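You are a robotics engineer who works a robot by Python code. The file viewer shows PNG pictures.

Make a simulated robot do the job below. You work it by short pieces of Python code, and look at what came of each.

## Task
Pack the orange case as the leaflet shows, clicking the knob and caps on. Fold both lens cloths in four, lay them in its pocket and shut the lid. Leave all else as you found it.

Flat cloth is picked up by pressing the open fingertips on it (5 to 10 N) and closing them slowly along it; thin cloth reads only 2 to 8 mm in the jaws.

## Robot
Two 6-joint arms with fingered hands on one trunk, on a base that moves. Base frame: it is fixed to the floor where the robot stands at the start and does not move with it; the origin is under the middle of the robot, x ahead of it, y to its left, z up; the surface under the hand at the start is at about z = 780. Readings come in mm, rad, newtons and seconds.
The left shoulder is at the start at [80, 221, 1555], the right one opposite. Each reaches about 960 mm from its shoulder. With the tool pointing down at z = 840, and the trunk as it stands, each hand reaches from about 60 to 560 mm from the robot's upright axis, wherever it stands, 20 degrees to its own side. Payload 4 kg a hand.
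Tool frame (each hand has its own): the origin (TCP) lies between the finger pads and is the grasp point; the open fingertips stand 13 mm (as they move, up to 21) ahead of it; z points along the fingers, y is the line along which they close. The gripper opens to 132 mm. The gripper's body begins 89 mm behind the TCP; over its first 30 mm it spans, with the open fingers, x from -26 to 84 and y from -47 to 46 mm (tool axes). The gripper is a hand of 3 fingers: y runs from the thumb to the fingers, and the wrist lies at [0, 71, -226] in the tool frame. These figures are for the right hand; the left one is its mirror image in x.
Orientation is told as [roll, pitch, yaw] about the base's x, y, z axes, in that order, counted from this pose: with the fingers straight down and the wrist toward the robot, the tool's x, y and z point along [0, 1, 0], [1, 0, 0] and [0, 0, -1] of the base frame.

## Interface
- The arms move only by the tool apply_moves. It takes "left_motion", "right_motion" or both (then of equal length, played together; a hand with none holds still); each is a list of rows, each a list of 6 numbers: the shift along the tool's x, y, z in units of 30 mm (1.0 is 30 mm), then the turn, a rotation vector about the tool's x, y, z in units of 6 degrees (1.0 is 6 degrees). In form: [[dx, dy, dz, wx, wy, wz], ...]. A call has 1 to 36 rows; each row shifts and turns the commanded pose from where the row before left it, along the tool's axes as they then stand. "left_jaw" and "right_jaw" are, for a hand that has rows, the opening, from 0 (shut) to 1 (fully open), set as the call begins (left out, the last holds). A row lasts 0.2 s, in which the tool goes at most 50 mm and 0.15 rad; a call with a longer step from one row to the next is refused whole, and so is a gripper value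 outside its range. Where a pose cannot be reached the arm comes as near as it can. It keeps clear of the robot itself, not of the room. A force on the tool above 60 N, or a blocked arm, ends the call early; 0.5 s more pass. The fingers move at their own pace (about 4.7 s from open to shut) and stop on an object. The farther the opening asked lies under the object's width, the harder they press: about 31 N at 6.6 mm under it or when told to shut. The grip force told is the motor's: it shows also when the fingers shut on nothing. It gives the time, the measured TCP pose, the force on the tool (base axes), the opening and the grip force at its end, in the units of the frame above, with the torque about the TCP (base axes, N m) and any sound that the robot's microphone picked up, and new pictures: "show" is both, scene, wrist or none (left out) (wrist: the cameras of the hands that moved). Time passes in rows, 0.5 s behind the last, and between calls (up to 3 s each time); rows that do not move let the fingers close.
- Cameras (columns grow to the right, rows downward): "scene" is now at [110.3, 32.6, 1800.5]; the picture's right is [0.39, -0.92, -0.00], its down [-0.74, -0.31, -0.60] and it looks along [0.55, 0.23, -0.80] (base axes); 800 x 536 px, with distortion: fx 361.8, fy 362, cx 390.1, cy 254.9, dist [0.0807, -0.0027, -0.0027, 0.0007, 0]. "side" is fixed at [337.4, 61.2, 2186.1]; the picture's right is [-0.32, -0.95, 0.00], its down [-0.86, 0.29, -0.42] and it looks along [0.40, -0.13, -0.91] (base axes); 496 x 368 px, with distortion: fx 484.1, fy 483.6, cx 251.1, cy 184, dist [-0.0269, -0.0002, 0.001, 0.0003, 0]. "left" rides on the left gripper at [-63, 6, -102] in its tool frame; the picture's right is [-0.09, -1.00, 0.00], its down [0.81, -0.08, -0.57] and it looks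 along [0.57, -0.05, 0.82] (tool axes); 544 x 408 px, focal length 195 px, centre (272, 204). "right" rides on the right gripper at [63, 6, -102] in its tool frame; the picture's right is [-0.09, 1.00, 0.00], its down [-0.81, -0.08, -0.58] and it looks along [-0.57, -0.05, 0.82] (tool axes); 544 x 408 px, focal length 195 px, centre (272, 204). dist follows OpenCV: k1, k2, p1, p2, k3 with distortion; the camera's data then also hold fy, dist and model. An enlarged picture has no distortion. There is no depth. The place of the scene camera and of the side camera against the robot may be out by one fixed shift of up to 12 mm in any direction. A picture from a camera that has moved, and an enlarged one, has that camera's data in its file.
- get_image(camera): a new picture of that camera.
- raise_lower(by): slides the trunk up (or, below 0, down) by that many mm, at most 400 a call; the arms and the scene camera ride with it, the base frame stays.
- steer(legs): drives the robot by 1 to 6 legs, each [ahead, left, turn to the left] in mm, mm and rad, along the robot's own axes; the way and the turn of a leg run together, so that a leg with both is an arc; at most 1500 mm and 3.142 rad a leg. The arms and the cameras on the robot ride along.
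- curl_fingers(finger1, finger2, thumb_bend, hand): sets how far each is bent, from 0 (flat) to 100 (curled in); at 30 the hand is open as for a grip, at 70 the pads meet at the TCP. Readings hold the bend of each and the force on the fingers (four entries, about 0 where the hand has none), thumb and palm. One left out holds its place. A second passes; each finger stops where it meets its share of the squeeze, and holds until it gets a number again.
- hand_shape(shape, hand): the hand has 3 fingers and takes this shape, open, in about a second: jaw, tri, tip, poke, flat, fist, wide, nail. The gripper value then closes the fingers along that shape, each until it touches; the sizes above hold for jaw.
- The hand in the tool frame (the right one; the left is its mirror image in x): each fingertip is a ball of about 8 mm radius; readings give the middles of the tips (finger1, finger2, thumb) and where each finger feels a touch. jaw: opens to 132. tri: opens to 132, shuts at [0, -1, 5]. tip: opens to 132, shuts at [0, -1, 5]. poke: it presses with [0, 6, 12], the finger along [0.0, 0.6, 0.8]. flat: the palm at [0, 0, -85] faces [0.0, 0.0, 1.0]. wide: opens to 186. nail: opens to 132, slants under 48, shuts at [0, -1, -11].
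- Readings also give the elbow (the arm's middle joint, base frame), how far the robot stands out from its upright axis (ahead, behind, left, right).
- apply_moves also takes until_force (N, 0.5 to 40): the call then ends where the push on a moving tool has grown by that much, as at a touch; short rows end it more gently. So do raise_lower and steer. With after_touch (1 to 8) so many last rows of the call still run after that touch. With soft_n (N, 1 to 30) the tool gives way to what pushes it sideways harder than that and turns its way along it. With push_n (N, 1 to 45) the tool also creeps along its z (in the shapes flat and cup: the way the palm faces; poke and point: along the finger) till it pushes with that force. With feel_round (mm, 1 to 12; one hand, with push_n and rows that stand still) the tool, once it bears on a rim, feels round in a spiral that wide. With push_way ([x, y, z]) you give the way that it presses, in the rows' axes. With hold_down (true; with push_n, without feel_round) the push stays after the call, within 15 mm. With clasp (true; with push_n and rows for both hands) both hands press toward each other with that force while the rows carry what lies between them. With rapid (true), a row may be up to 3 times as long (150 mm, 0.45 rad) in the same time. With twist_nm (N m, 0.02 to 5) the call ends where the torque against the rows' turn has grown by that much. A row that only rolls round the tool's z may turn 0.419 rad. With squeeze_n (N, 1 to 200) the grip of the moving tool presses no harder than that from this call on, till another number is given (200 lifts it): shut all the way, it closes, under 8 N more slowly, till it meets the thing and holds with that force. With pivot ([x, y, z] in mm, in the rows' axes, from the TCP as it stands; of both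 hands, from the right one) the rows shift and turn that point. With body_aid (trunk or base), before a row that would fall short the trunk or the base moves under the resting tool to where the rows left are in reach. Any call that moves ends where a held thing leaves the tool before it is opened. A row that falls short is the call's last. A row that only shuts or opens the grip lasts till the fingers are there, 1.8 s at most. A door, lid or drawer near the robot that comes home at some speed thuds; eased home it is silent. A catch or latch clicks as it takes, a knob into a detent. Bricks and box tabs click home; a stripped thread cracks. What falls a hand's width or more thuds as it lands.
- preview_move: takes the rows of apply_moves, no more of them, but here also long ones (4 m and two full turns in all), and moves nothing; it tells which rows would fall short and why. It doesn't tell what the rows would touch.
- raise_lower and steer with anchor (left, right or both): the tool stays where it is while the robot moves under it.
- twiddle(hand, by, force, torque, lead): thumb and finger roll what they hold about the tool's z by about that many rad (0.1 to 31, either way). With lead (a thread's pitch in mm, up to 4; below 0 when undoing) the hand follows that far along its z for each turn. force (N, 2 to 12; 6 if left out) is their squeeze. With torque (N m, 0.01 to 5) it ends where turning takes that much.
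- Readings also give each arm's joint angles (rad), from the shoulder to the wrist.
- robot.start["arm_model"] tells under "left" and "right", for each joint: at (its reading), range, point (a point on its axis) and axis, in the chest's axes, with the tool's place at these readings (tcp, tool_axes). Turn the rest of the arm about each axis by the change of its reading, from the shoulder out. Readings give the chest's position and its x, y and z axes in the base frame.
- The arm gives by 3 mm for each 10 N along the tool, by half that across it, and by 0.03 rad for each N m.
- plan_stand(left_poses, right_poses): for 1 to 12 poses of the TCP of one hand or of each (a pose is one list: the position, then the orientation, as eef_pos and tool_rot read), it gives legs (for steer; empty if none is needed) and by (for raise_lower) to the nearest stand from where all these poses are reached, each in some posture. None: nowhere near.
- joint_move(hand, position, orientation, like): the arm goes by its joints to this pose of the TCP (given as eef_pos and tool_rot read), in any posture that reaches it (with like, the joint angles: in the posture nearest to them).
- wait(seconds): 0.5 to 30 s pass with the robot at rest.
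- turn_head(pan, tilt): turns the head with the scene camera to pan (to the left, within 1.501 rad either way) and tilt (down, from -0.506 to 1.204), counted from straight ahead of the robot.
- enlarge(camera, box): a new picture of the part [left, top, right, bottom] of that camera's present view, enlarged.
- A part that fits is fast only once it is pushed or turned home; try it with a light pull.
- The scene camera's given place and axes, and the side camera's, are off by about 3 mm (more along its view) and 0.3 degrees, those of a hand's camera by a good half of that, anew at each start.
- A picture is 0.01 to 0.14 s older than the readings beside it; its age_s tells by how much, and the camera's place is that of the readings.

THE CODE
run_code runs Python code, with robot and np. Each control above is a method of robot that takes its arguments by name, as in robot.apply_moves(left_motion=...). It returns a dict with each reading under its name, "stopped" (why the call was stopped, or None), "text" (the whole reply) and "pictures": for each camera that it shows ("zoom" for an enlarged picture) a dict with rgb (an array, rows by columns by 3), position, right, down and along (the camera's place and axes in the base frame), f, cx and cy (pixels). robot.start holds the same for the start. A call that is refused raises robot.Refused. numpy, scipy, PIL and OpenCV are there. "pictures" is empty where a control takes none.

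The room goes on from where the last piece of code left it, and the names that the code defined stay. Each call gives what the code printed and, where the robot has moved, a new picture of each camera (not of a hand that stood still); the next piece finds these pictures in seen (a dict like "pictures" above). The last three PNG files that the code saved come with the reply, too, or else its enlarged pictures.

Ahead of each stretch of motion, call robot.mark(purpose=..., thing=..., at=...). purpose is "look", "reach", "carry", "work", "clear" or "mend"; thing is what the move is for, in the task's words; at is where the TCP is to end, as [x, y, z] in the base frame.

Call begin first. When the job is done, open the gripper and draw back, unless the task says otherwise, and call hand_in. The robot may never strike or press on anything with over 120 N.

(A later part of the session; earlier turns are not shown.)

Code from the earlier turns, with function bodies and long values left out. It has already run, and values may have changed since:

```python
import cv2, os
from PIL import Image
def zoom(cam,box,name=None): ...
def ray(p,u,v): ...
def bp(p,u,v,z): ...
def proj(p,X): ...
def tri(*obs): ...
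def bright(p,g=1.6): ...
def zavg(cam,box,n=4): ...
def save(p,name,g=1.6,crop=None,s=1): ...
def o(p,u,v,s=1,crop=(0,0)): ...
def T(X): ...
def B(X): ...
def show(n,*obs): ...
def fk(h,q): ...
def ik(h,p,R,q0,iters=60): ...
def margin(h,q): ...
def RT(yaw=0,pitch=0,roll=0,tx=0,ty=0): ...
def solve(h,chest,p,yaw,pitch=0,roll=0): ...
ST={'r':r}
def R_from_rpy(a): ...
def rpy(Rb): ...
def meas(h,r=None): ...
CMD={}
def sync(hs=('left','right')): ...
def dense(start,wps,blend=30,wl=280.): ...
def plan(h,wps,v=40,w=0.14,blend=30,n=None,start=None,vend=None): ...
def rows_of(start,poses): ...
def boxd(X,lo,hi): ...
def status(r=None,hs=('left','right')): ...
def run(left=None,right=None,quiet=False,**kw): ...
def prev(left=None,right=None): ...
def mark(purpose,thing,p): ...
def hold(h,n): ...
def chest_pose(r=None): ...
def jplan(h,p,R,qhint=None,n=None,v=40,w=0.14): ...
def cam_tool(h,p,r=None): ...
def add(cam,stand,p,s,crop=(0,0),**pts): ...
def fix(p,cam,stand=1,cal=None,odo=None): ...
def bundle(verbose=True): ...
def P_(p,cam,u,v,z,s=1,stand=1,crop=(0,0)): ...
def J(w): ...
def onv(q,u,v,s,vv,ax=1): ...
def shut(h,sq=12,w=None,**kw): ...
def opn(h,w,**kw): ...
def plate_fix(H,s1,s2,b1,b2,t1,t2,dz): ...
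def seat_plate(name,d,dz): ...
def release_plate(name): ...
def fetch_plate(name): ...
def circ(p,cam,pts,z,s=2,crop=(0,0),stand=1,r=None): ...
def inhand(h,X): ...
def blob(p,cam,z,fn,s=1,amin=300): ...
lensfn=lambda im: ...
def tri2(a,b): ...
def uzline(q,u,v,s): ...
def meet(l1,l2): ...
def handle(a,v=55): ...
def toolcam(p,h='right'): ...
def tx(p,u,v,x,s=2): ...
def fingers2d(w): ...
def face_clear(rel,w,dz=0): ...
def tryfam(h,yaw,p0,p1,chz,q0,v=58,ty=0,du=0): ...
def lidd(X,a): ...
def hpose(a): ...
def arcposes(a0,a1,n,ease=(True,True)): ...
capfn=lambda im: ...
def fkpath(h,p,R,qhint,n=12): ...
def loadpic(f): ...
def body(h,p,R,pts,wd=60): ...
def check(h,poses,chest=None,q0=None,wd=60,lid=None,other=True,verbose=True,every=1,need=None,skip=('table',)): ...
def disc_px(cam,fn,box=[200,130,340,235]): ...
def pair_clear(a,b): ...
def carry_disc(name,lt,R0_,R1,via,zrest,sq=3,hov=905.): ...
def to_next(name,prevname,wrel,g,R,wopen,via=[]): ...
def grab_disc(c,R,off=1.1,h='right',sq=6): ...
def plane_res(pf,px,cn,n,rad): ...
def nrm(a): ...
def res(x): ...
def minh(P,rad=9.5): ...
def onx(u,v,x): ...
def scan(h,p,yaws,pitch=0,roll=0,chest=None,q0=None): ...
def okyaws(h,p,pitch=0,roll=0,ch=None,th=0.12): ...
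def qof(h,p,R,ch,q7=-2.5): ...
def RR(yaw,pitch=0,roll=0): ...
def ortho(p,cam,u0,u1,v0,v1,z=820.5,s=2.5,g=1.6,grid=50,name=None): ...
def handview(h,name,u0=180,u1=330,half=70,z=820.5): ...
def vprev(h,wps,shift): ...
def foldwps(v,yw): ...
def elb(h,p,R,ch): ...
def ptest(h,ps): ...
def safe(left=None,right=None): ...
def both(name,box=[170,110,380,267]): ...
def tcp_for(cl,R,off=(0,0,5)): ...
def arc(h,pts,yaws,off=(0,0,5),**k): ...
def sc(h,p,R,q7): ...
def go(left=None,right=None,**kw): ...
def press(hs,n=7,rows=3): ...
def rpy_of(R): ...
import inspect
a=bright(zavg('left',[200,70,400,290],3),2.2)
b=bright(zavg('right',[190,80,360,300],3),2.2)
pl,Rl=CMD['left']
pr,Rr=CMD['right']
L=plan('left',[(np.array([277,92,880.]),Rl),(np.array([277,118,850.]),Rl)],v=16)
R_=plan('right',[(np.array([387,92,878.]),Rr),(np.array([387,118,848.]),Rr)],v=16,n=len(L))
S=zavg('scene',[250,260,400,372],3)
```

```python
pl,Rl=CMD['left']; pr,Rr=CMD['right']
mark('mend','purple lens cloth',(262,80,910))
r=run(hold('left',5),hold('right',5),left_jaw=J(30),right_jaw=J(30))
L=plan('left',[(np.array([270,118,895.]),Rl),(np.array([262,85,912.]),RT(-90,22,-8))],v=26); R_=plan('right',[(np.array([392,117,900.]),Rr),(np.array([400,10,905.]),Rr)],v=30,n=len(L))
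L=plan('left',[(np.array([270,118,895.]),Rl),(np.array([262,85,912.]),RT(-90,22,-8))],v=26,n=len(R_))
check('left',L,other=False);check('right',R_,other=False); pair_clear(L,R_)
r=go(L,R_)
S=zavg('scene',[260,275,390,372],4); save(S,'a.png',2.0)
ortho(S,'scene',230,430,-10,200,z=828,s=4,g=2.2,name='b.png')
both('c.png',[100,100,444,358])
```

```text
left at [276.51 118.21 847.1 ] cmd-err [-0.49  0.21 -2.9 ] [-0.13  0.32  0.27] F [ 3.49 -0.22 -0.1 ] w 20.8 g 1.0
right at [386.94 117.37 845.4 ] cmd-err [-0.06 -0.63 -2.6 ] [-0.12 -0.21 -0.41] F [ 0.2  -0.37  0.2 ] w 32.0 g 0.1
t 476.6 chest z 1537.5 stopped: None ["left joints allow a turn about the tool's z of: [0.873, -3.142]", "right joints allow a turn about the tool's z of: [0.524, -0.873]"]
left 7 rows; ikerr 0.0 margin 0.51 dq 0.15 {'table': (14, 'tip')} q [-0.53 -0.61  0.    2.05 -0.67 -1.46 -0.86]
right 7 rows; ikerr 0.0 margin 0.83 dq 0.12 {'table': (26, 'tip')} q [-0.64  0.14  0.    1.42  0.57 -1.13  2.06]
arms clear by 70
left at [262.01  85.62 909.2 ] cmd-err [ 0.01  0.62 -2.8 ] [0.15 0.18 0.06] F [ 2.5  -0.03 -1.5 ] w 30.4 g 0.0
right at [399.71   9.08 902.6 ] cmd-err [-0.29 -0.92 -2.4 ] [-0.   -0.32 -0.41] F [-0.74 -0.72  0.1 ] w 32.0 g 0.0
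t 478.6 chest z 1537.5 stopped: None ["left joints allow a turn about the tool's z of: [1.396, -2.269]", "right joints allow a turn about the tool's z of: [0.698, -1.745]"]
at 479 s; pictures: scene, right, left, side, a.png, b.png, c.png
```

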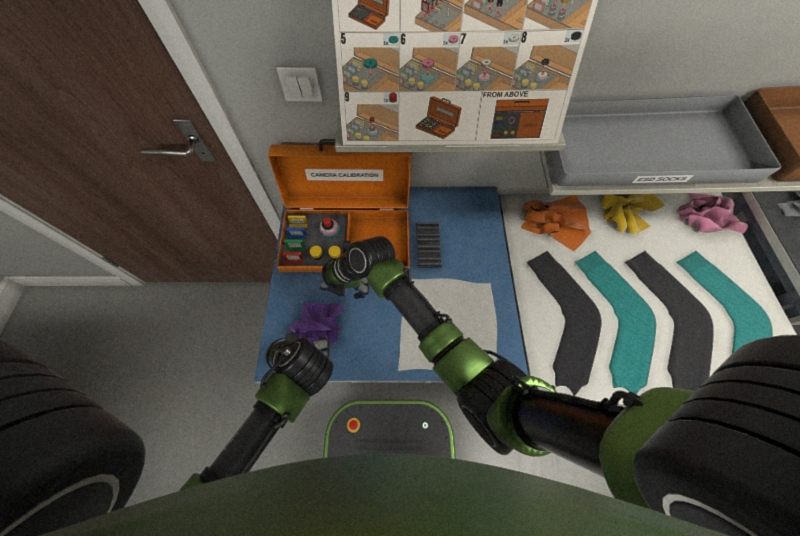

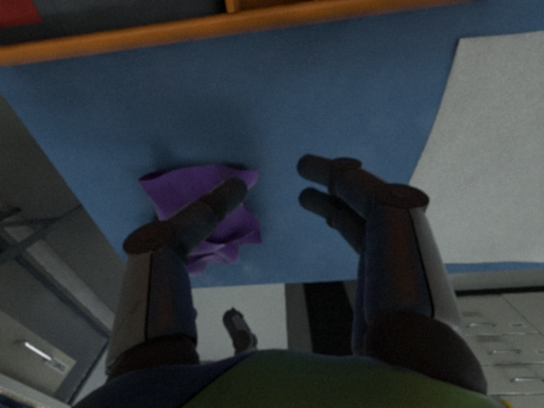

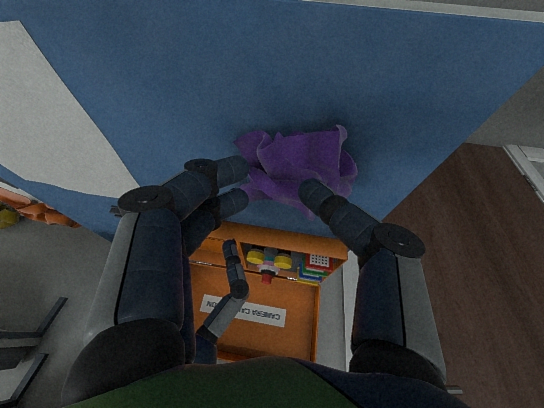

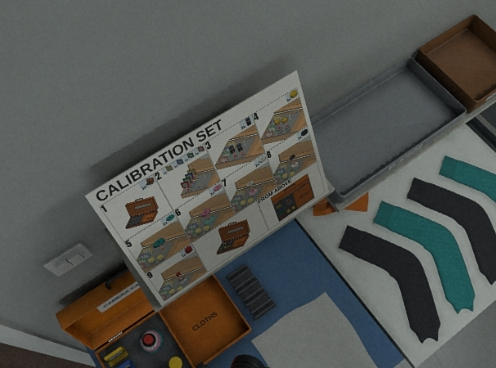

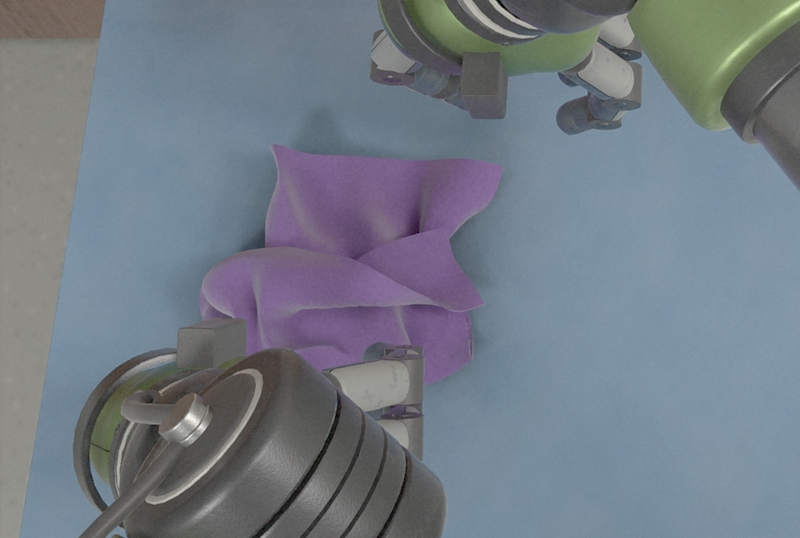

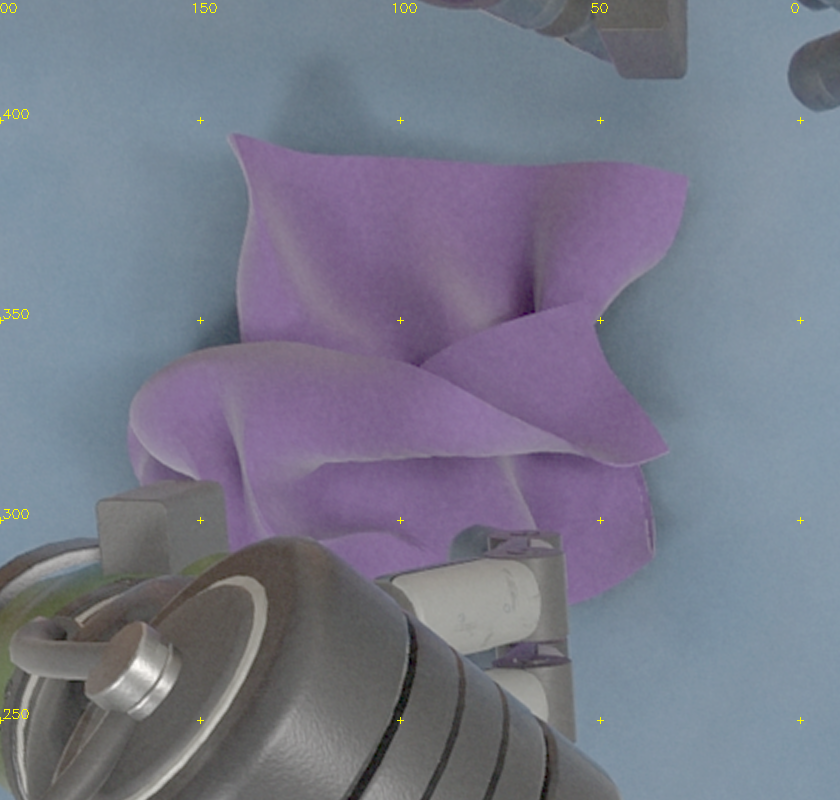

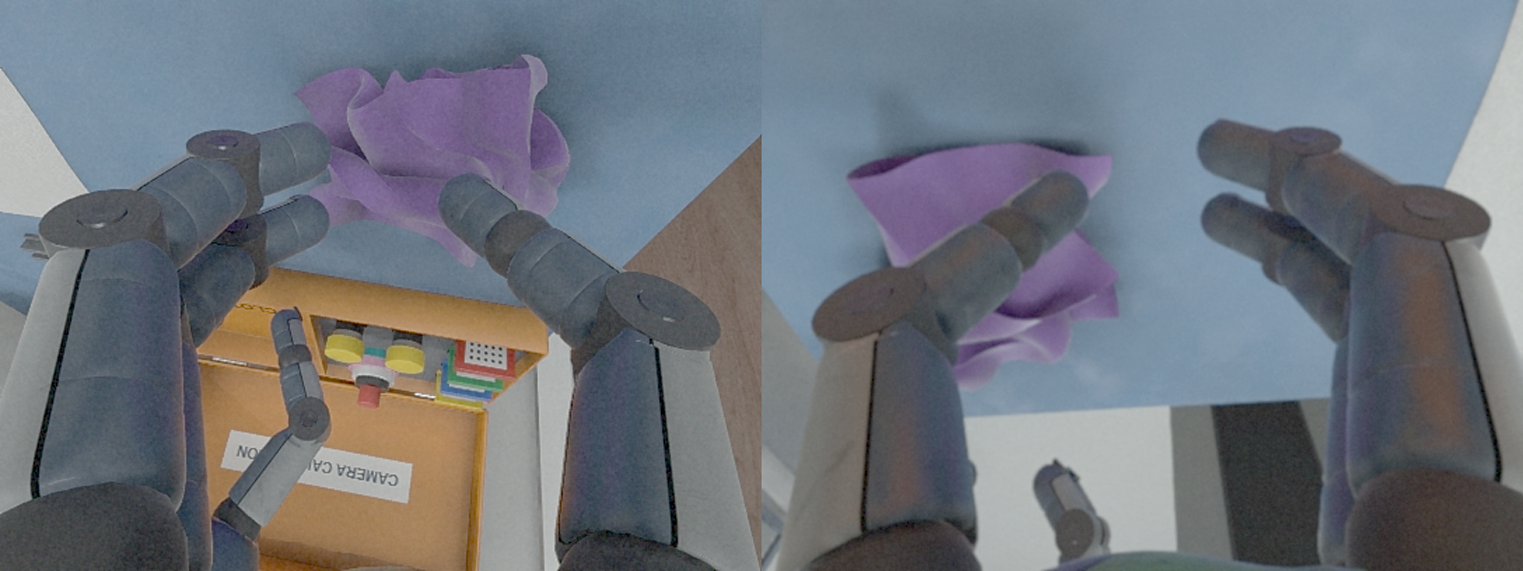

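```python
ZL=zavg('left',[215,110,375,230],4); ZR=zavg('right',[130,150,290,280],4)
for p,n in((ZL,'a.png'),(ZR,'b.png')):
    im=bright(p,2.4); print(im.shape); Image.fromarray(cv2.resize(im,None,fx=2,fy=2,interpolation=cv2.INTER_CUBIC)).save(n)
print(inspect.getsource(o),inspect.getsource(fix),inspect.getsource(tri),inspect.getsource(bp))
```

```text
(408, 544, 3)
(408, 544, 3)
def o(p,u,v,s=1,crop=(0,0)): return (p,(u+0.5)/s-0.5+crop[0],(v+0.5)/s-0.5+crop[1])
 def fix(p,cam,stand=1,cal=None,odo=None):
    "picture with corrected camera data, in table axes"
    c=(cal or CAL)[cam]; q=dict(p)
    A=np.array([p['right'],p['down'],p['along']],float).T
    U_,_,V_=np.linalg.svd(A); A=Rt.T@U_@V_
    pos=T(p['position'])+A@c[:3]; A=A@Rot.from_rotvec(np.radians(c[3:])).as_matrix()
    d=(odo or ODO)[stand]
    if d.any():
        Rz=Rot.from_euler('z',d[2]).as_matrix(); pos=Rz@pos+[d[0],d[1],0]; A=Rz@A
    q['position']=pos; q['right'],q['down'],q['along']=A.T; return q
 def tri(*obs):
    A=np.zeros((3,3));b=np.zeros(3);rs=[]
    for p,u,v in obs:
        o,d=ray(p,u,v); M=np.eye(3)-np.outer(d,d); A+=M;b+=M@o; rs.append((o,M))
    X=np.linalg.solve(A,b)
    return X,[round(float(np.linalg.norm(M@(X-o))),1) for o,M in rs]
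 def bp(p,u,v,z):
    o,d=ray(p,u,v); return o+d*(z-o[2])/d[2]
at 479 s; pictures: a.png, b.png
```

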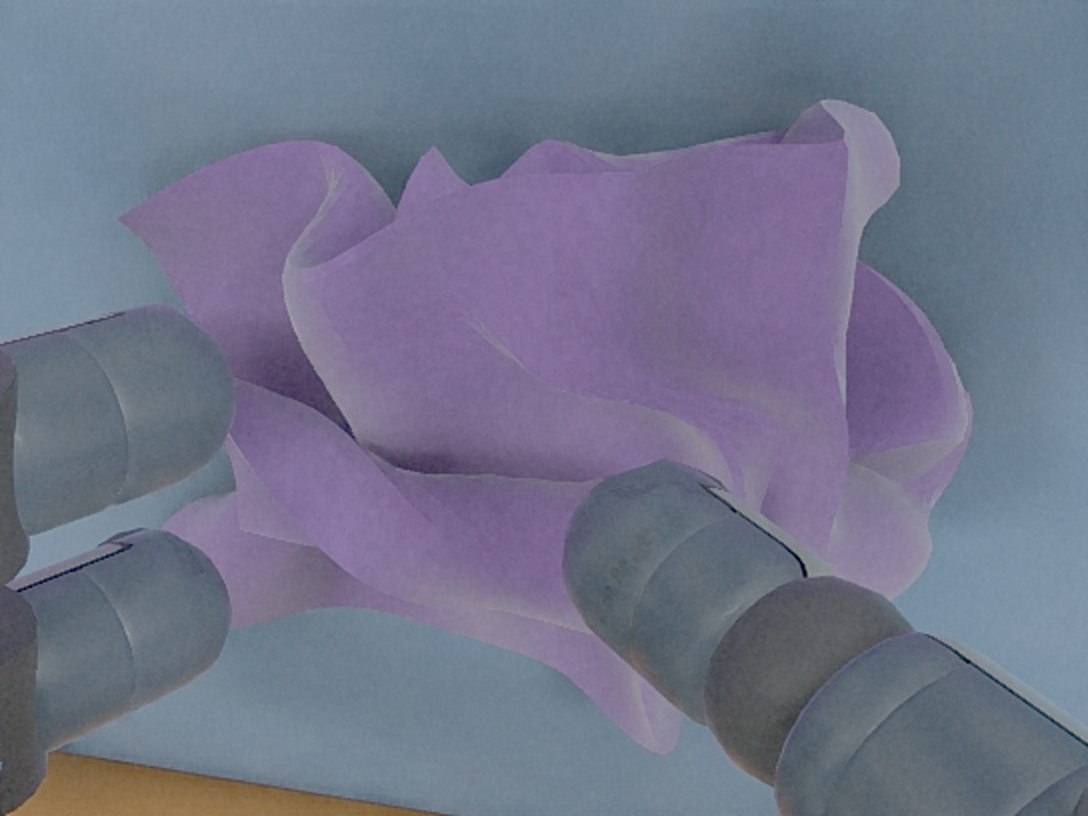

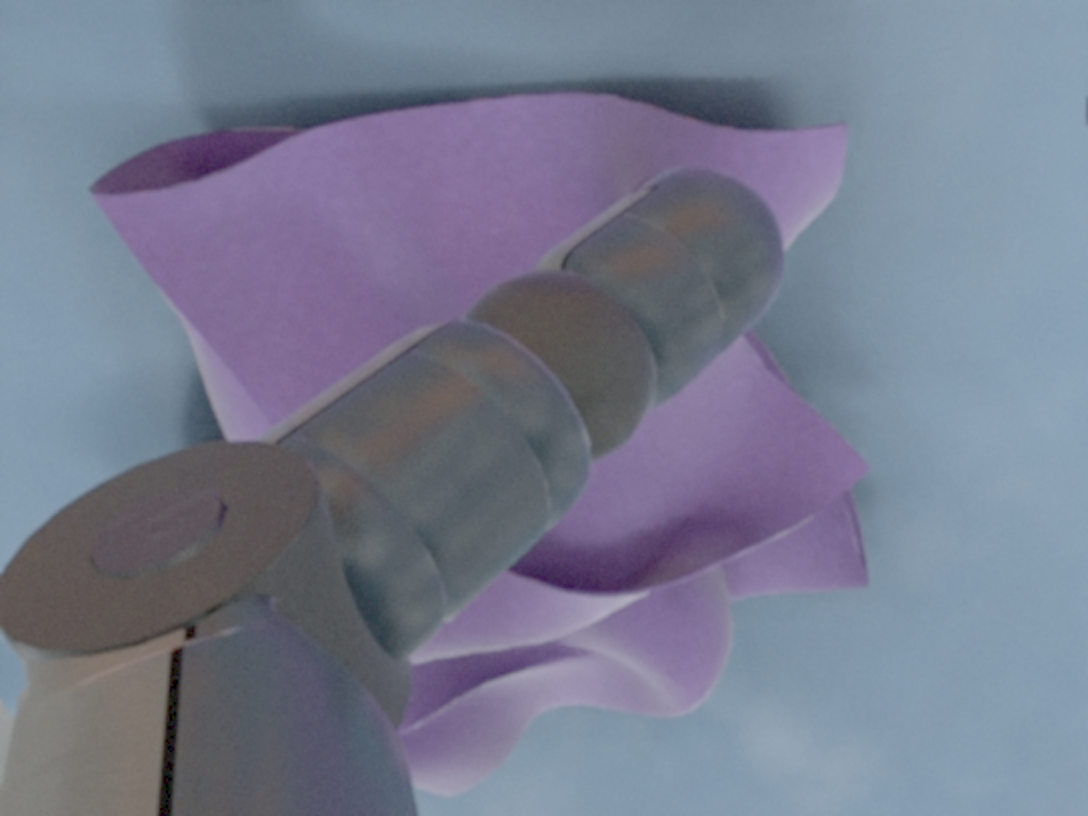

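```python
print('C ',tri2((S,'scene',1,501,165,1),(ZR,'right',1,846,125,2)))
print('tip',tri2((S,'scene',1,483,304,1),(ZR,'right',1,868,467,2)))
print("C'",tri2((S,'scene',1,446,229,1),(ZL,'left',1,240,530,2)))
print('A',tri2((S,'scene',1,472,356,1),(ZR,'right',1,866,585,2)), tri2((ZL,'left',1,119,218,2),(ZR,'right',1,866,585,2)))
print('N',tri2((S,'scene',1,273,145,1),(ZR,'right',1,90,188,2)))
print('near tip',P_(ZL,'left',434,146,820.5,2),'M',P_(ZL,'left',830,100,835,2))
S2=zavg('scene',[305,295,355,335],6); im=bright(S2,2.2).astype(float); im=np.clip((im-im.mean((0,1)))*1.8+im.mean((0,1)),0,255).astype(np.uint8); Image.fromarray(im).save('a.png')
```

```text
C  (array([385.74,  26.52, 829.32]), [2.0, 2.0])
tip (array([317.32,  31.6 , 826.85]), [1.5, 1.5])
C' (array([349.57,  51.46, 842.3 ]), [0.6, 0.6])
A (array([291.58,  34.86, 830.66]), [1.2, 1.2]) (array([293.61,  34.2 , 832.28]), [0.9, 0.9])
N (array([391.52, 138.19, 840.12]), [0.4, 0.4])
near tip [283.52  78.74 820.5 ] M [259.52 126.32 835.  ]
at 479 s; pictures: a.png
```

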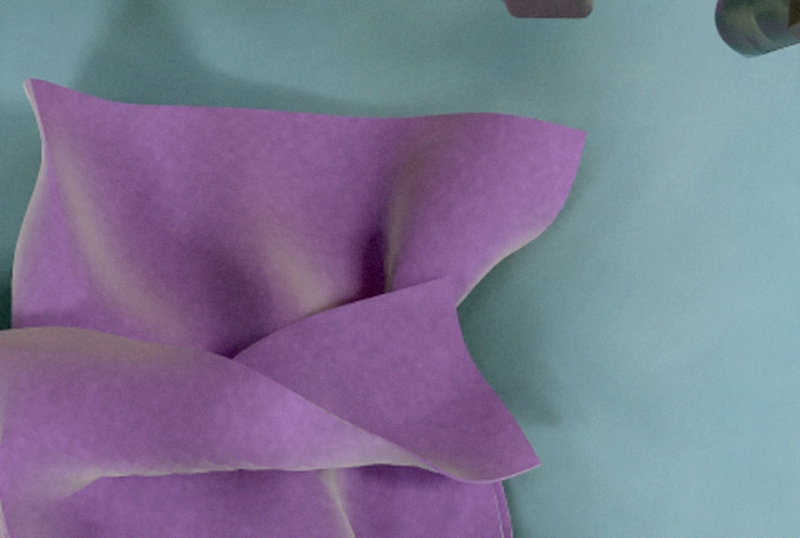

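```python
def pj(p,cam,X):
    F=fix(p,cam); d=np.array(X,float)-F['position']; z=d@F['along']
    return np.array([d@F['right']/z*F['f']+F['cx'],d@F['down']/z*F['f']+F['cy']])
pts=[(483,304),(440,305),(400,283),(358,259),(320,252),(280,247),(245,250),(215,264),(203,283)]
imL=cv2.resize(bright(ZL,2.4),None,fx=2,fy=2,interpolation=cv2.INTER_CUBIC); imR=cv2.resize(bright(ZR,2.4),None,fx=2,fy=2,interpolation=cv2.INTER_CUBIC)
for i,(x,y) in enumerate(pts):
    for z,c in ((830,(255,0,0)),(840,(255,255,0)),(850,(0,255,0)),(860,(0,255,255))):
        X=P_(S,'scene',x,y,z)
        for im,Z,cam in((imL,ZL,'left'),(imR,ZR,'right')):
            q=pj(Z,cam,X)*2+0.5; cv2.circle(im,(int(q[0]),int(q[1])),3,c,-1)
            if z==860: cv2.putText(im,str(i),(int(q[0])+4,int(q[1])+12),0,0.5,c,1)
Image.fromarray(imL).save('a.png'); Image.fromarray(imR).save('b.png')
S2=zavg('scene',[285,300,335,340],6); im=bright(S2,2.2).astype(float); im=np.clip((im-im.mean((0,1)))*1.8+im.mean((0,1)),0,255).astype(np.uint8); Image.fromarray(im).save('c.png')
```

```text
at 479 s; pictures: a.png, b.png, c.png
```

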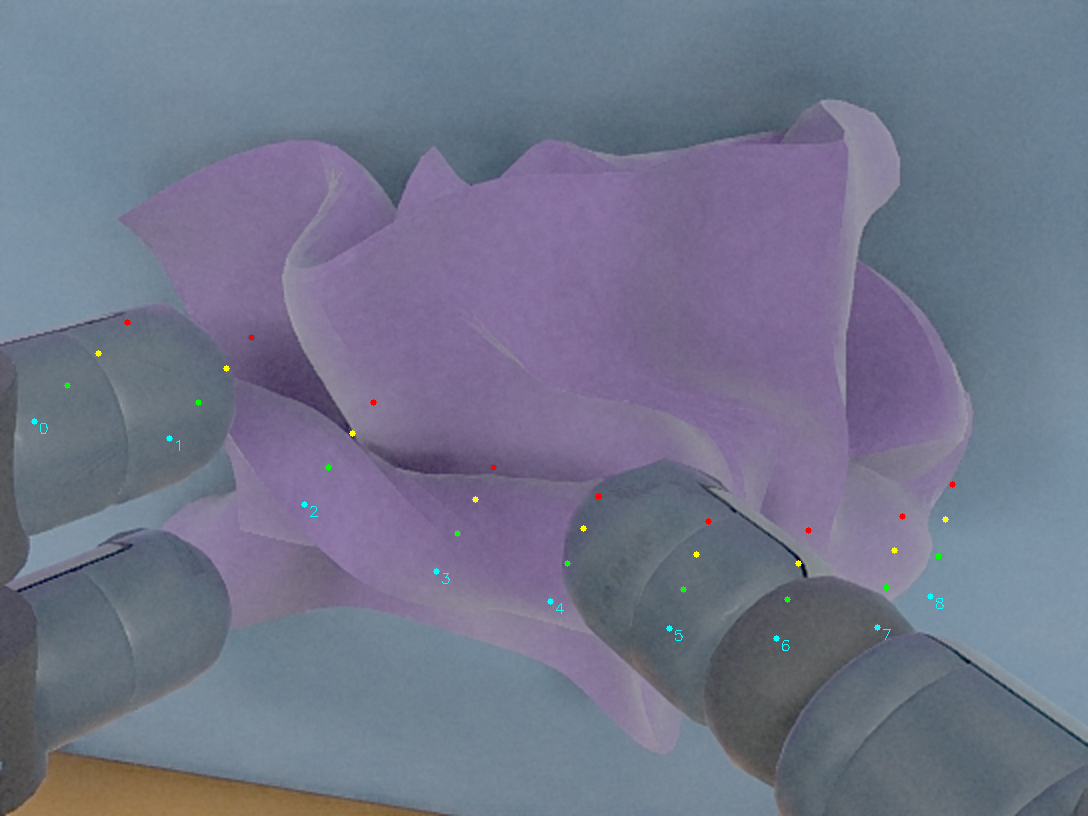

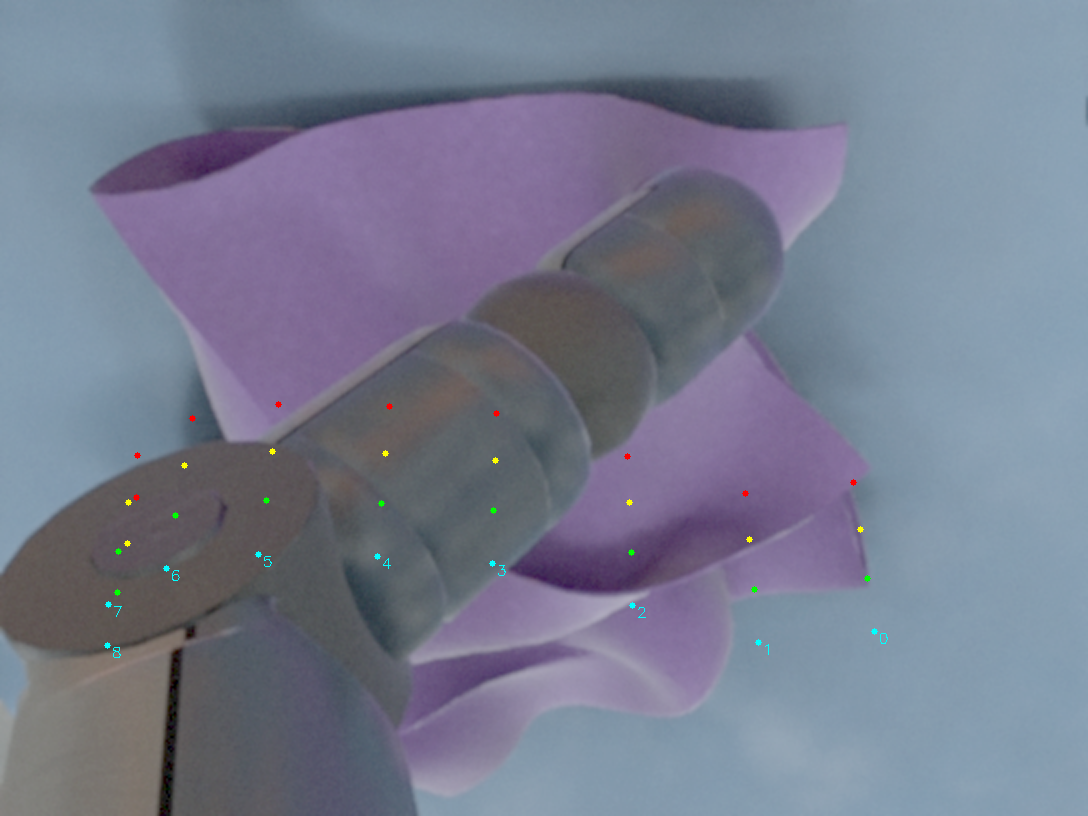

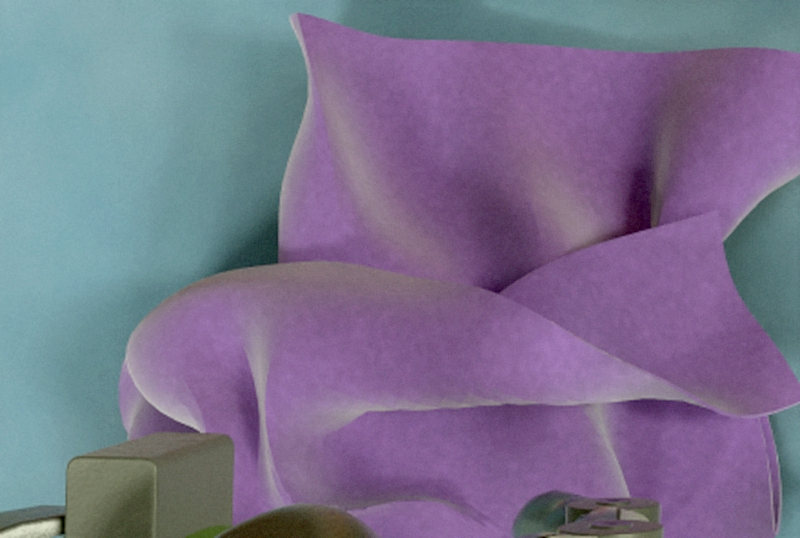

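```python
mark('reach','purple lens cloth',(410,135,890))
R_=plan('right',[(np.array([410,135,892.]),RT(-90,0))],v=34)
check('right',R_,need=10)
r=go(None,R_)
ZR=zavg('right',[192,130,352,270],5); Image.fromarray(cv2.resize(bright(ZR,2.4),None,fx=2,fy=2,interpolation=cv2.INTER_CUBIC)).save('b.png')
```

```text
right 6 rows; ikerr 0.0 margin 0.87 dq 0.12 {} q [-0.81  0.46  0.    0.91  0.59 -0.92  2.13]
right at [410.15 134.25 889.4 ] cmd-err [ 0.15 -0.75 -2.6 ] [-0.4   0.12 -0.41] F [ 0.43 -0.65  0.5 ] w 32.0 g 0.1
t 480.3 chest z 1537.5 stopped: None ["right joints allow a turn about the tool's z of: [0.524, -0.873]"]
at 480 s; pictures: scene, right, side, b.png
```

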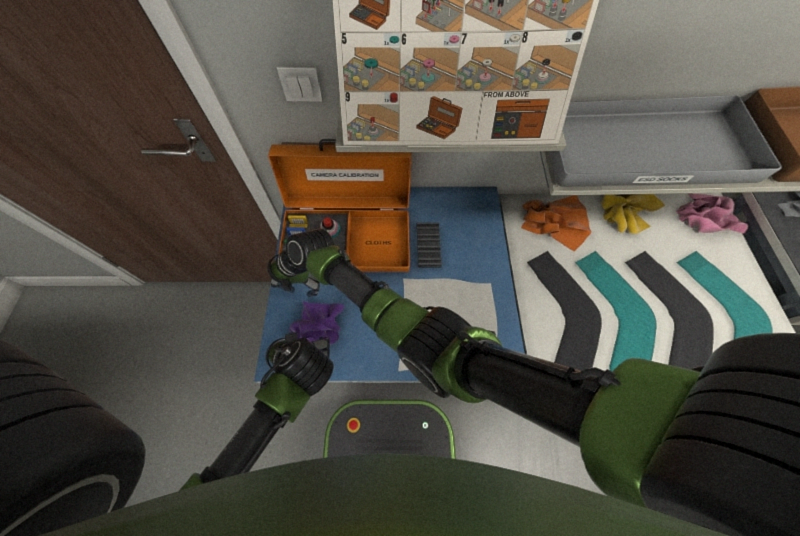

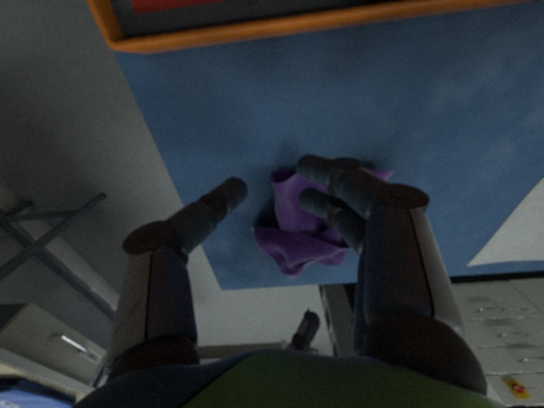

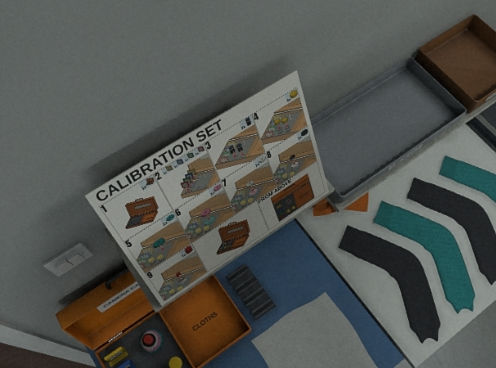

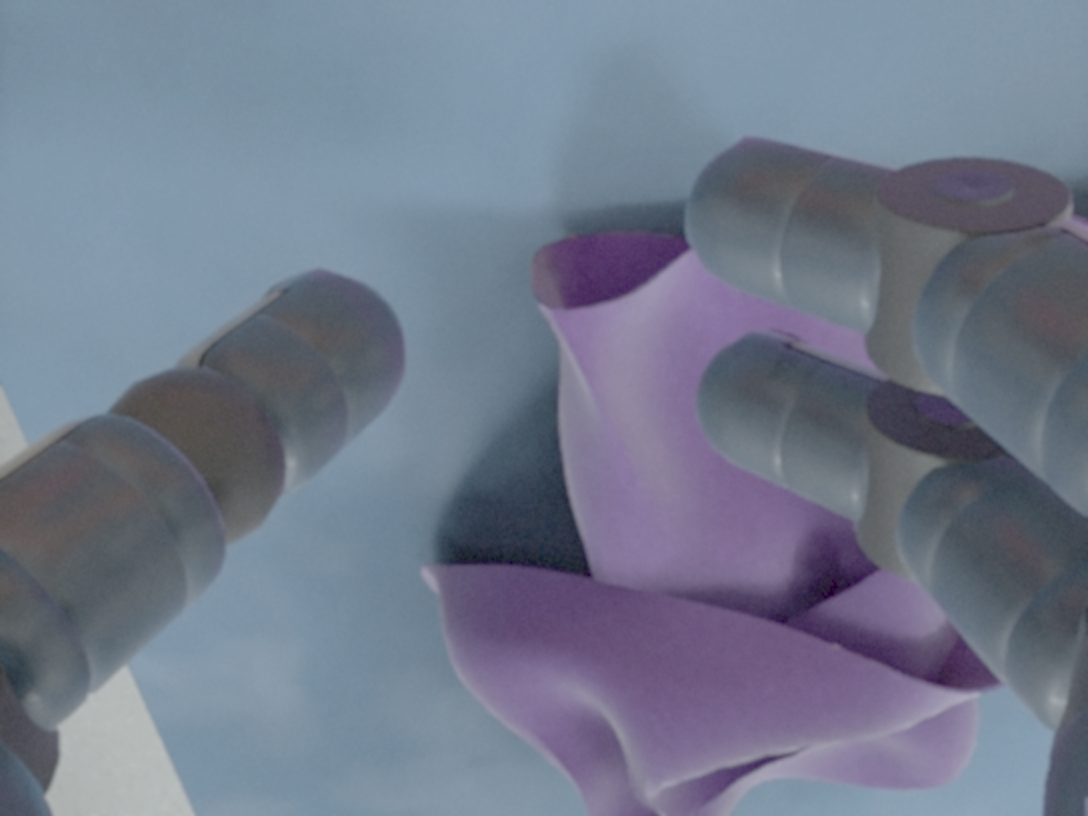

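```python
def curve_tri(A,ca,pa,sa,Bp,cb,pb,sb,zr=(815,885)):
    pb=np.array(pb,float); seg=np.concatenate([np.linspace(pb[i],pb[i+1],60) for i in range(len(pb)-1)]); out=[]
    for x,y in pa:
        best=None
        for z in np.arange(*zr,0.25):
            X=P_(A,ca,x,y,z,sa); q=(pj(Bp,cb,X)+0.5)*sb-0.5; d=np.linalg.norm(seg-q,axis=1).min()
            if best is None or d<best[0]: best=(d,X)
        out.append(best[1]); print((x,y),best[1],round(best[0],1))
    return np.array(out)
E=curve_tri(S,'scene',[(400,283),(380,271),(358,259),(340,255),(320,252),(300,248),(280,247),(262,248),(245,250),(228,256),(215,264),(205,278)],1,ZR,'right',[(1000,685),(960,688),(900,670),(835,645),(790,622),(700,600),(590,575),(520,565),(470,563),(425,568)],2)
pp=np.vstack([[317.3,31.6,827],P_(S,'scene',440,305,842),E]); print(np.c_[pp,np.r_[0,np.cumsum(np.linalg.norm(np.diff(pp,axis=0),axis=1))]])
print(tri2((S,'scene',1,273,145,1),(ZR,'right',1,540,305,2)), P_(ZR,'right',535,255,825,2), P_(ZR,'right',620,232,820.5,2))
```

```text
(400, 283) [318.51  67.69 858.25] 0.5
(380, 271) [323.41  76.94 860.75] 0.5
(358, 259) [329.19  87.73 860.25] 0.4
(340, 255) [332.25  97.1  856.25] 0.4
(320, 252) [334.77 107.4  852.5 ] 0.6
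(300, 248) [337.33 117.49 850.25] 0.2
(280, 247) [338.68 127.66 847.25] 0.6
(262, 248) [339.21 136.97 843.75] 0.5
(245, 250) [339.11 145.67 840.75] 0.6
(228, 256) [337.19 154.31 837.25] 0.2
(215, 264) [334.23 160.9  834.  ] 0.1
(205, 278) [328.98 166.33 828.5 ] 6.9
[[317.3   31.6  827.     0.  ]
 [312.7   51.07 842.    25.01]
 [318.51  67.69 858.25  48.96]
 [323.41  76.94 860.75  59.72]
 [329.19  87.73 860.25  71.97]
 [332.25  97.1  856.25  82.62]
 [334.77 107.4  852.5   93.86]
 [337.33 117.49 850.25 104.51]
 [338.68 127.66 847.25 115.2 ]
 [339.21 136.97 843.75 125.16]
 [339.11 145.67 840.75 134.36]
 [337.19 154.31 837.25 143.88]
 [334.23 160.9  834.   151.8 ]
 [328.98 166.33 828.5  161.14]]
(array([391.04, 137.2 , 842.5 ]), [0.7, 0.7]) [390.85 137.31 825.  ] [391.3  123.29 820.5 ]
at 480 s; pictures: none, as the robot has not moved
```

```python
import datetime; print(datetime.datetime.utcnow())
Rg=RT(-27,12); cg=np.array([321.5,80,851.]); pg=tcp_for(cg+[3,0,2.5],Rg)
mark('reach','purple lens cloth',pg)
L=plan('left',[(pg+[-6,0,42],Rg)],v=30,w=0.145)
check('left',L,need=5,wd=30)
for p_,R__ in ((np.array([250,75,900.]),RT(-20,12)),(np.array([212,60,990.]),RT(-20,5)),(np.array([212,-60,845.]),RT(-20,5))):
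    print(ptest('left',plan('left',[(pg,Rg),(p_,R__)])))
r=go(L,None,left_jaw=J(28))
ZL=zavg('left',[192,130,352,270],4); im=cv2.resize(bright(ZL,2.4),None,fx=2,fy=2,interpolation=cv2.INTER_CUBIC)
for X in pp:
    q=pj(ZL,'left',X+[3,0,0])*2+0.5; cv2.circle(im,(int(q[0]),int(q[1])),3,(255,255,0),-1)
for t in np.array(r['left_fingertips']):
    X=pg-[0,0,2.5]+Rg@t; q=pj(ZL,'left',X)*2+0.5; cv2.circle(im,(int(q[0]),int(q[1])),30,(0,255,0),1); print(X)
Image.fromarray(im).save('a.png')
```

```text
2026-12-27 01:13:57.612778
left 10 rows; ikerr 0.0 margin -0.07 dq 0.09 {'other': (-57, 'wrist')} q [-0.26 -0.22  0.    1.81 -0.21 -2.08 -0.24]
Traceback (most recent call last):
  File "code197", line 5, in <module>
    check('left',L,need=5,wd=30)
    ~~~~~^^^^^^^^^^^^^^^^^^^^^^^
  File "code71", line 18, in check
    if need is not None: assert ee<0.01 and mm>0.02 and all(v[0]>=need for k,v in best.items() if k not in skip),'clearance'
                                ^^^^^^^^^^^^^^^^^^^^^^^^^^^^^^^^^^^^^^^^^^^^^^^^^^^^^^^^^^^^^^^^^^^^^^^^^^^^^^^^
AssertionError: clearance
at 480 s; pictures: none, as the robot has not moved
```

```python
ch=chest_pose()
for yaw in (-175,-165,-150,-45,-35,-27):
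  for pit,rol in ((0,0),(12,0),(22,0),(22,-10),(30,0),(-10,0)):
    Rg=RT(yaw,pit,rol); pg=tcp_for(cg+[3,0,2.5],Rg)
    L=plan('left',[(pg+[-6,0,42],Rg),(pg,Rg),(np.array([250,75,900.]),Rg)],v=30,w=0.145)
    print(yaw,pit,rol,end=' '); check('left',L,wd=30,every=2)
```

```text
-175 0 0 left 16 rows; ikerr 0.0 margin 0.34 dq 0.39 {'table': (35, 'tip'), 'other': (4, 'finger')} q [-0.35 -0.59  0.    2.03 -0.38 -0.82 -2.53]
-175 12 0 left 16 rows; ikerr 0.0 margin 0.46 dq 0.42 {'table': (30, 'tip'), 'other': (15, 'finger')} q [-0.49 -0.69  0.    2.   -0.77 -0.64 -2.09]
-175 22 0 left 16 rows; ikerr 0.0 margin 0.42 dq 0.28 {'table': (26, 'tip'), 'other': (25, 'finger')} q [-0.68 -0.73  0.    1.94 -1.23 -0.69 -1.56]
-175 22 -10 left 16 rows; ikerr 0.0 margin 0.12 dq 1.01 {'table': (24, 'tip'), 'other': (25, 'finger')} q [-0.21 -0.77  0.    1.95 -0.8  -0.14 -2.07]
-175 30 0 left 16 rows; ikerr 0.0 margin 0.41 dq 0.37 {'table': (23, 'tip'), 'other': (31, 'finger')} q [-0.91 -0.74  0.    1.87 -1.46 -0.89 -1.23]
-175 -10 0 left 16 rows; ikerr 0.0 margin 0.22 dq 0.38 {'table': (32, 'tip'), 'other': (-5, 'wrist')} q [-0.28 -0.5   0.    2.   -0.23 -1.03 -2.71]
-165 0 0 left 15 rows; ikerr 0.0 margin 0.52 dq 0.34 {'table': (36, 'tip'), 'other': (7, 'finger')} q [-0.45 -0.6   0.    2.04 -0.54 -0.95 -2.23]
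-165 12 0 left 15 rows; ikerr 0.0 margin 0.46 dq 0.3 {'table': (30, 'tip'), 'other': (13, 'finger')} q [-0.62 -0.69  0.    2.02 -0.88 -0.85 -1.8 ]
-165 22 0 left 15 rows; ikerr 0.0 margin 0.42 dq 0.21 {'table': (27, 'tip'), 'other': (22, 'finger')} q [-0.84 -0.73  0.    1.96 -1.19 -0.95 -1.39]
-165 22 -10 left 15 rows; ikerr 0.0 margin 0.37 dq 0.34 {'table': (26, 'tip'), 'other': (24, 'finger')} q [-0.42 -0.79  0.    1.98 -1.15 -0.43 -1.49]
-165 30 0 left 15 rows; ikerr 0.0 margin 0.42 dq 0.28 {'table': (25, 'tip'), 'other': (31, 'finger')} q [-1.09 -0.73  0.    1.89 -1.34 -1.16 -1.12]
-165 -10 0 left 15 rows; ikerr 0.0 margin 0.44 dq 0.37 {'table': (35, 'tip'), 'other': (-15, 'wrist')} q [-0.36 -0.51  0.    2.02 -0.37 -1.12 -2.45]
-150 0 0 left 13 rows; ikerr 0.0 margin 0.52 dq 0.33 {'table': (38, 'tip'), 'other': (2, 'wrist')} q [-0.52 -0.56  0.    2.03 -0.65 -1.15 -1.92]
-150 12 0 left 13 rows; ikerr 0.0 margin 0.5 dq 0.26 {'table': (31, 'tip'), 'other': (22, 'finger')} q [-0.7  -0.65  0.    2.01 -0.9  -1.09 -1.56]
-150 22 0 left 13 rows; ikerr 0.0 margin 0.46 dq 0.2 {'table': (27, 'tip'), 'other': (30, 'finger')} q [-0.9  -0.69  0.    1.96 -1.11 -1.18 -1.22]
-150 22 -10 left 13 rows; ikerr 0.0 margin 0.39 dq 0.27 {'table': (27, 'tip'), 'other': (28, 'finger')} q [-0.59 -0.76  0.    1.99 -1.09 -0.76 -1.27]
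-150 30 0 left 13 rows; ikerr 0.0 margin 0.45 dq 0.26 {'table': (25, 'tip'), 'other': (35, 'finger')} q [-1.11 -0.7   0.    1.89 -1.23 -1.34 -0.98]
-150 -10 0 left 14 rows; ikerr 0.0 margin 0.51 dq 0.37 {'table': (34, 'tip'), 'other': (-34, 'wrist')} q [-0.4  -0.45  0.    1.97 -0.5  -1.27 -2.16]
-45 0 0 left 12 rows; ikerr 0.0 margin -0.17 dq 0.25 {'table': (36, 'tip'), 'other': (-91, 'wrist')} q [-0.35 -0.26  0.    1.81 -0.34 -2.18 -0.54]
-45 12 0 left 11 rows; ikerr 0.0 margin -0.01 dq 0.21 {'table': (37, 'tip'), 'other': (-46, 'wrist')} q [-0.44 -0.4   0.    1.94 -0.33 -2.02 -0.37]
-45 22 0 left 11 rows; ikerr 0.0 margin 0.15 dq 0.17 {'table': (33, 'tip'), 'other': (-20, 'wrist')} q [-0.53 -0.49  0.    1.99 -0.35 -1.86 -0.21]
-45 22 -10 left 11 rows; ikerr 0.0 margin 0.3 dq 0.13 {'table': (29, 'tip'), 'other': (3, 'wrist')} q [-0.34 -0.54  0.    2.04 -0.27 -1.7  -0.44]
-45 30 0 left 11 rows; ikerr 0.0 margin 0.27 dq 0.21 {'table': (31, 'tip'), 'other': (9, 'wrist')} q [-0.62 -0.56  0.    2.01 -0.38 -1.73 -0.05]
-45 -10 0 left 13 rows; ikerr 0.0 margin -0.3 dq 0.27 {'table': (28, 'tip'), 'other': (-90, 'wrist')} q [-0.32 -0.18  0.    1.72 -0.34 -2.31 -0.64]
-35 0 0 left 13 rows; ikerr 0.0 margin -0.22 dq 0.24 {'table': (36, 'tip'), 'other': (-75, 'wrist')} q [-0.32 -0.27  0.    1.83 -0.23 -2.23 -0.37]
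-35 12 0 left 13 rows; ikerr 0.0 margin -0.04 dq 0.18 {'table': (30, 'tip'), 'other': (-49, 'wrist')} q [-0.39 -0.39  0.    1.94 -0.24 -2.04 -0.24]
-35 22 0 left 12 rows; ikerr 0.0 margin 0.14 dq 0.19 {'table': (28, 'tip'), 'other': (-26, 'wrist')} q [-0.45 -0.47  0.    1.97 -0.26 -1.86 -0.12]
-35 22 -10 left 12 rows; ikerr 0.0 margin 0.23 dq 0.15 {'table': (26, 'tip'), 'other': (1, 'wrist')} q [-0.26 -0.51  0.    2.01 -0.18 -1.74 -0.37]
-35 30 0 left 12 rows; ikerr 0.0 margin 0.28 dq 0.22 {'table': (26, 'tip'), 'other': (2, 'wrist')} q [-0.52 -0.54  0.    1.99 -0.29 -1.71  0.01]
-35 -10 0 left 14 rows; ikerr 0.0 margin -0.33 dq 0.26 {'table': (32, 'tip'), 'other': (-87, 'wrist')} q [-0.28 -0.14  0.    1.67 -0.25 -2.34 -0.47]
-27 0 0 left 14 rows; ikerr 0.0 margin -0.23 dq 0.23 {'table': (36, 'tip'), 'other': (-83, 'wrist')} q [-0.28 -0.24  0.    1.79 -0.16 -2.24 -0.25]
-27 12 0 left 14 rows; ikerr 0.0 margin -0.05 dq 0.18 {'table': (33, 'tip'), 'other': (-56, 'wrist')} q [-0.33 -0.36  0.    1.91 -0.16 -2.05 -0.14]
-27 22 0 left 13 rows; ikerr 0.0 margin 0.14 dq 0.19 {'table': (33, 'tip'), 'other': (-21, 'wrist')} q [-0.42 -0.49  0.    2.   -0.18 -1.87 -0.02]
-27 22 -10 left 13 rows; ikerr 0.0 margin 0.23 dq 0.15 {'table': (31, 'tip'), 'other': (0, 'wrist')} q [-0.22 -0.52  0.    2.03 -0.1  -1.77 -0.28]
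-27 30 0 left 13 rows; ikerr 0.0 margin 0.29 dq 0.21 {'table': (31, 'tip'), 'other': (4, 'wrist')} q [-0.5  -0.56  0.    2.03 -0.21 -1.71  0.1 ]
-27 -10 0 left 15 rows; ikerr 0.0 margin -0.37 dq 0.25 {'table': (28, 'tip'), 'other': (-79, 'wrist')} q [-0.26 -0.16  0.    1.69 -0.16 -2.38 -0.31]
at 480 s; pictures: none, as the robot has not moved
```

```python
Rg=RT(-170,6); cg=np.array([321,79,851.]); pg=tcp_for(cg+[3,0,2.5],Rg)
mark('reach','purple lens cloth',pg)
L=plan('left',[(pg+[-6,0,40],Rg)],v=30,w=0.145)
check('left',L,need=5,wd=30)
r=go(L,None,left_jaw=J(26))
ZL=zavg('left',[192,130,352,270],4); im=cv2.resize(bright(ZL,2.4),None,fx=2,fy=2,interpolation=cv2.INTER_CUBIC)
for X in pp:
    q=pj(ZL,'left',X+[3,0,0])*2+0.5; cv2.circle(im,(int(q[0]),int(q[1])),3,(255,255,0),-1)
for t in np.array(r['left_fingertips']):
    X=pg-[0,0,2.5]+Rg@t; q=pj(ZL,'left',X)*2+0.5; cv2.circle(im,(int(q[0]),int(q[1])),30,(0,255,0),1); print(X)
Image.fromarray(im).save('a.png')
```

```text
left 12 rows; ikerr 0.0 margin 0.52 dq 0.18 {'other': (10, 'finger')} q [-0.3  -0.5   0.    1.96 -0.47 -0.77 -2.44]
left at [318.09  79.97 895.2 ] cmd-err [ 0.61  0.97 -3.27] [0.2  0.28 0.09] F [ 0.62 -0.71 -0.5 ] w 27.6 g 0.0
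t 483.2 chest z 1537.5 stopped: None ["left joints allow a turn about the tool's z of: [0.175, -0.873]"]
[301.64  87.42 848.45]
[305.45  63.52 848.65]
[346.31  83.37 853.85]
at 483 s; pictures: scene, left, side, a.png
```

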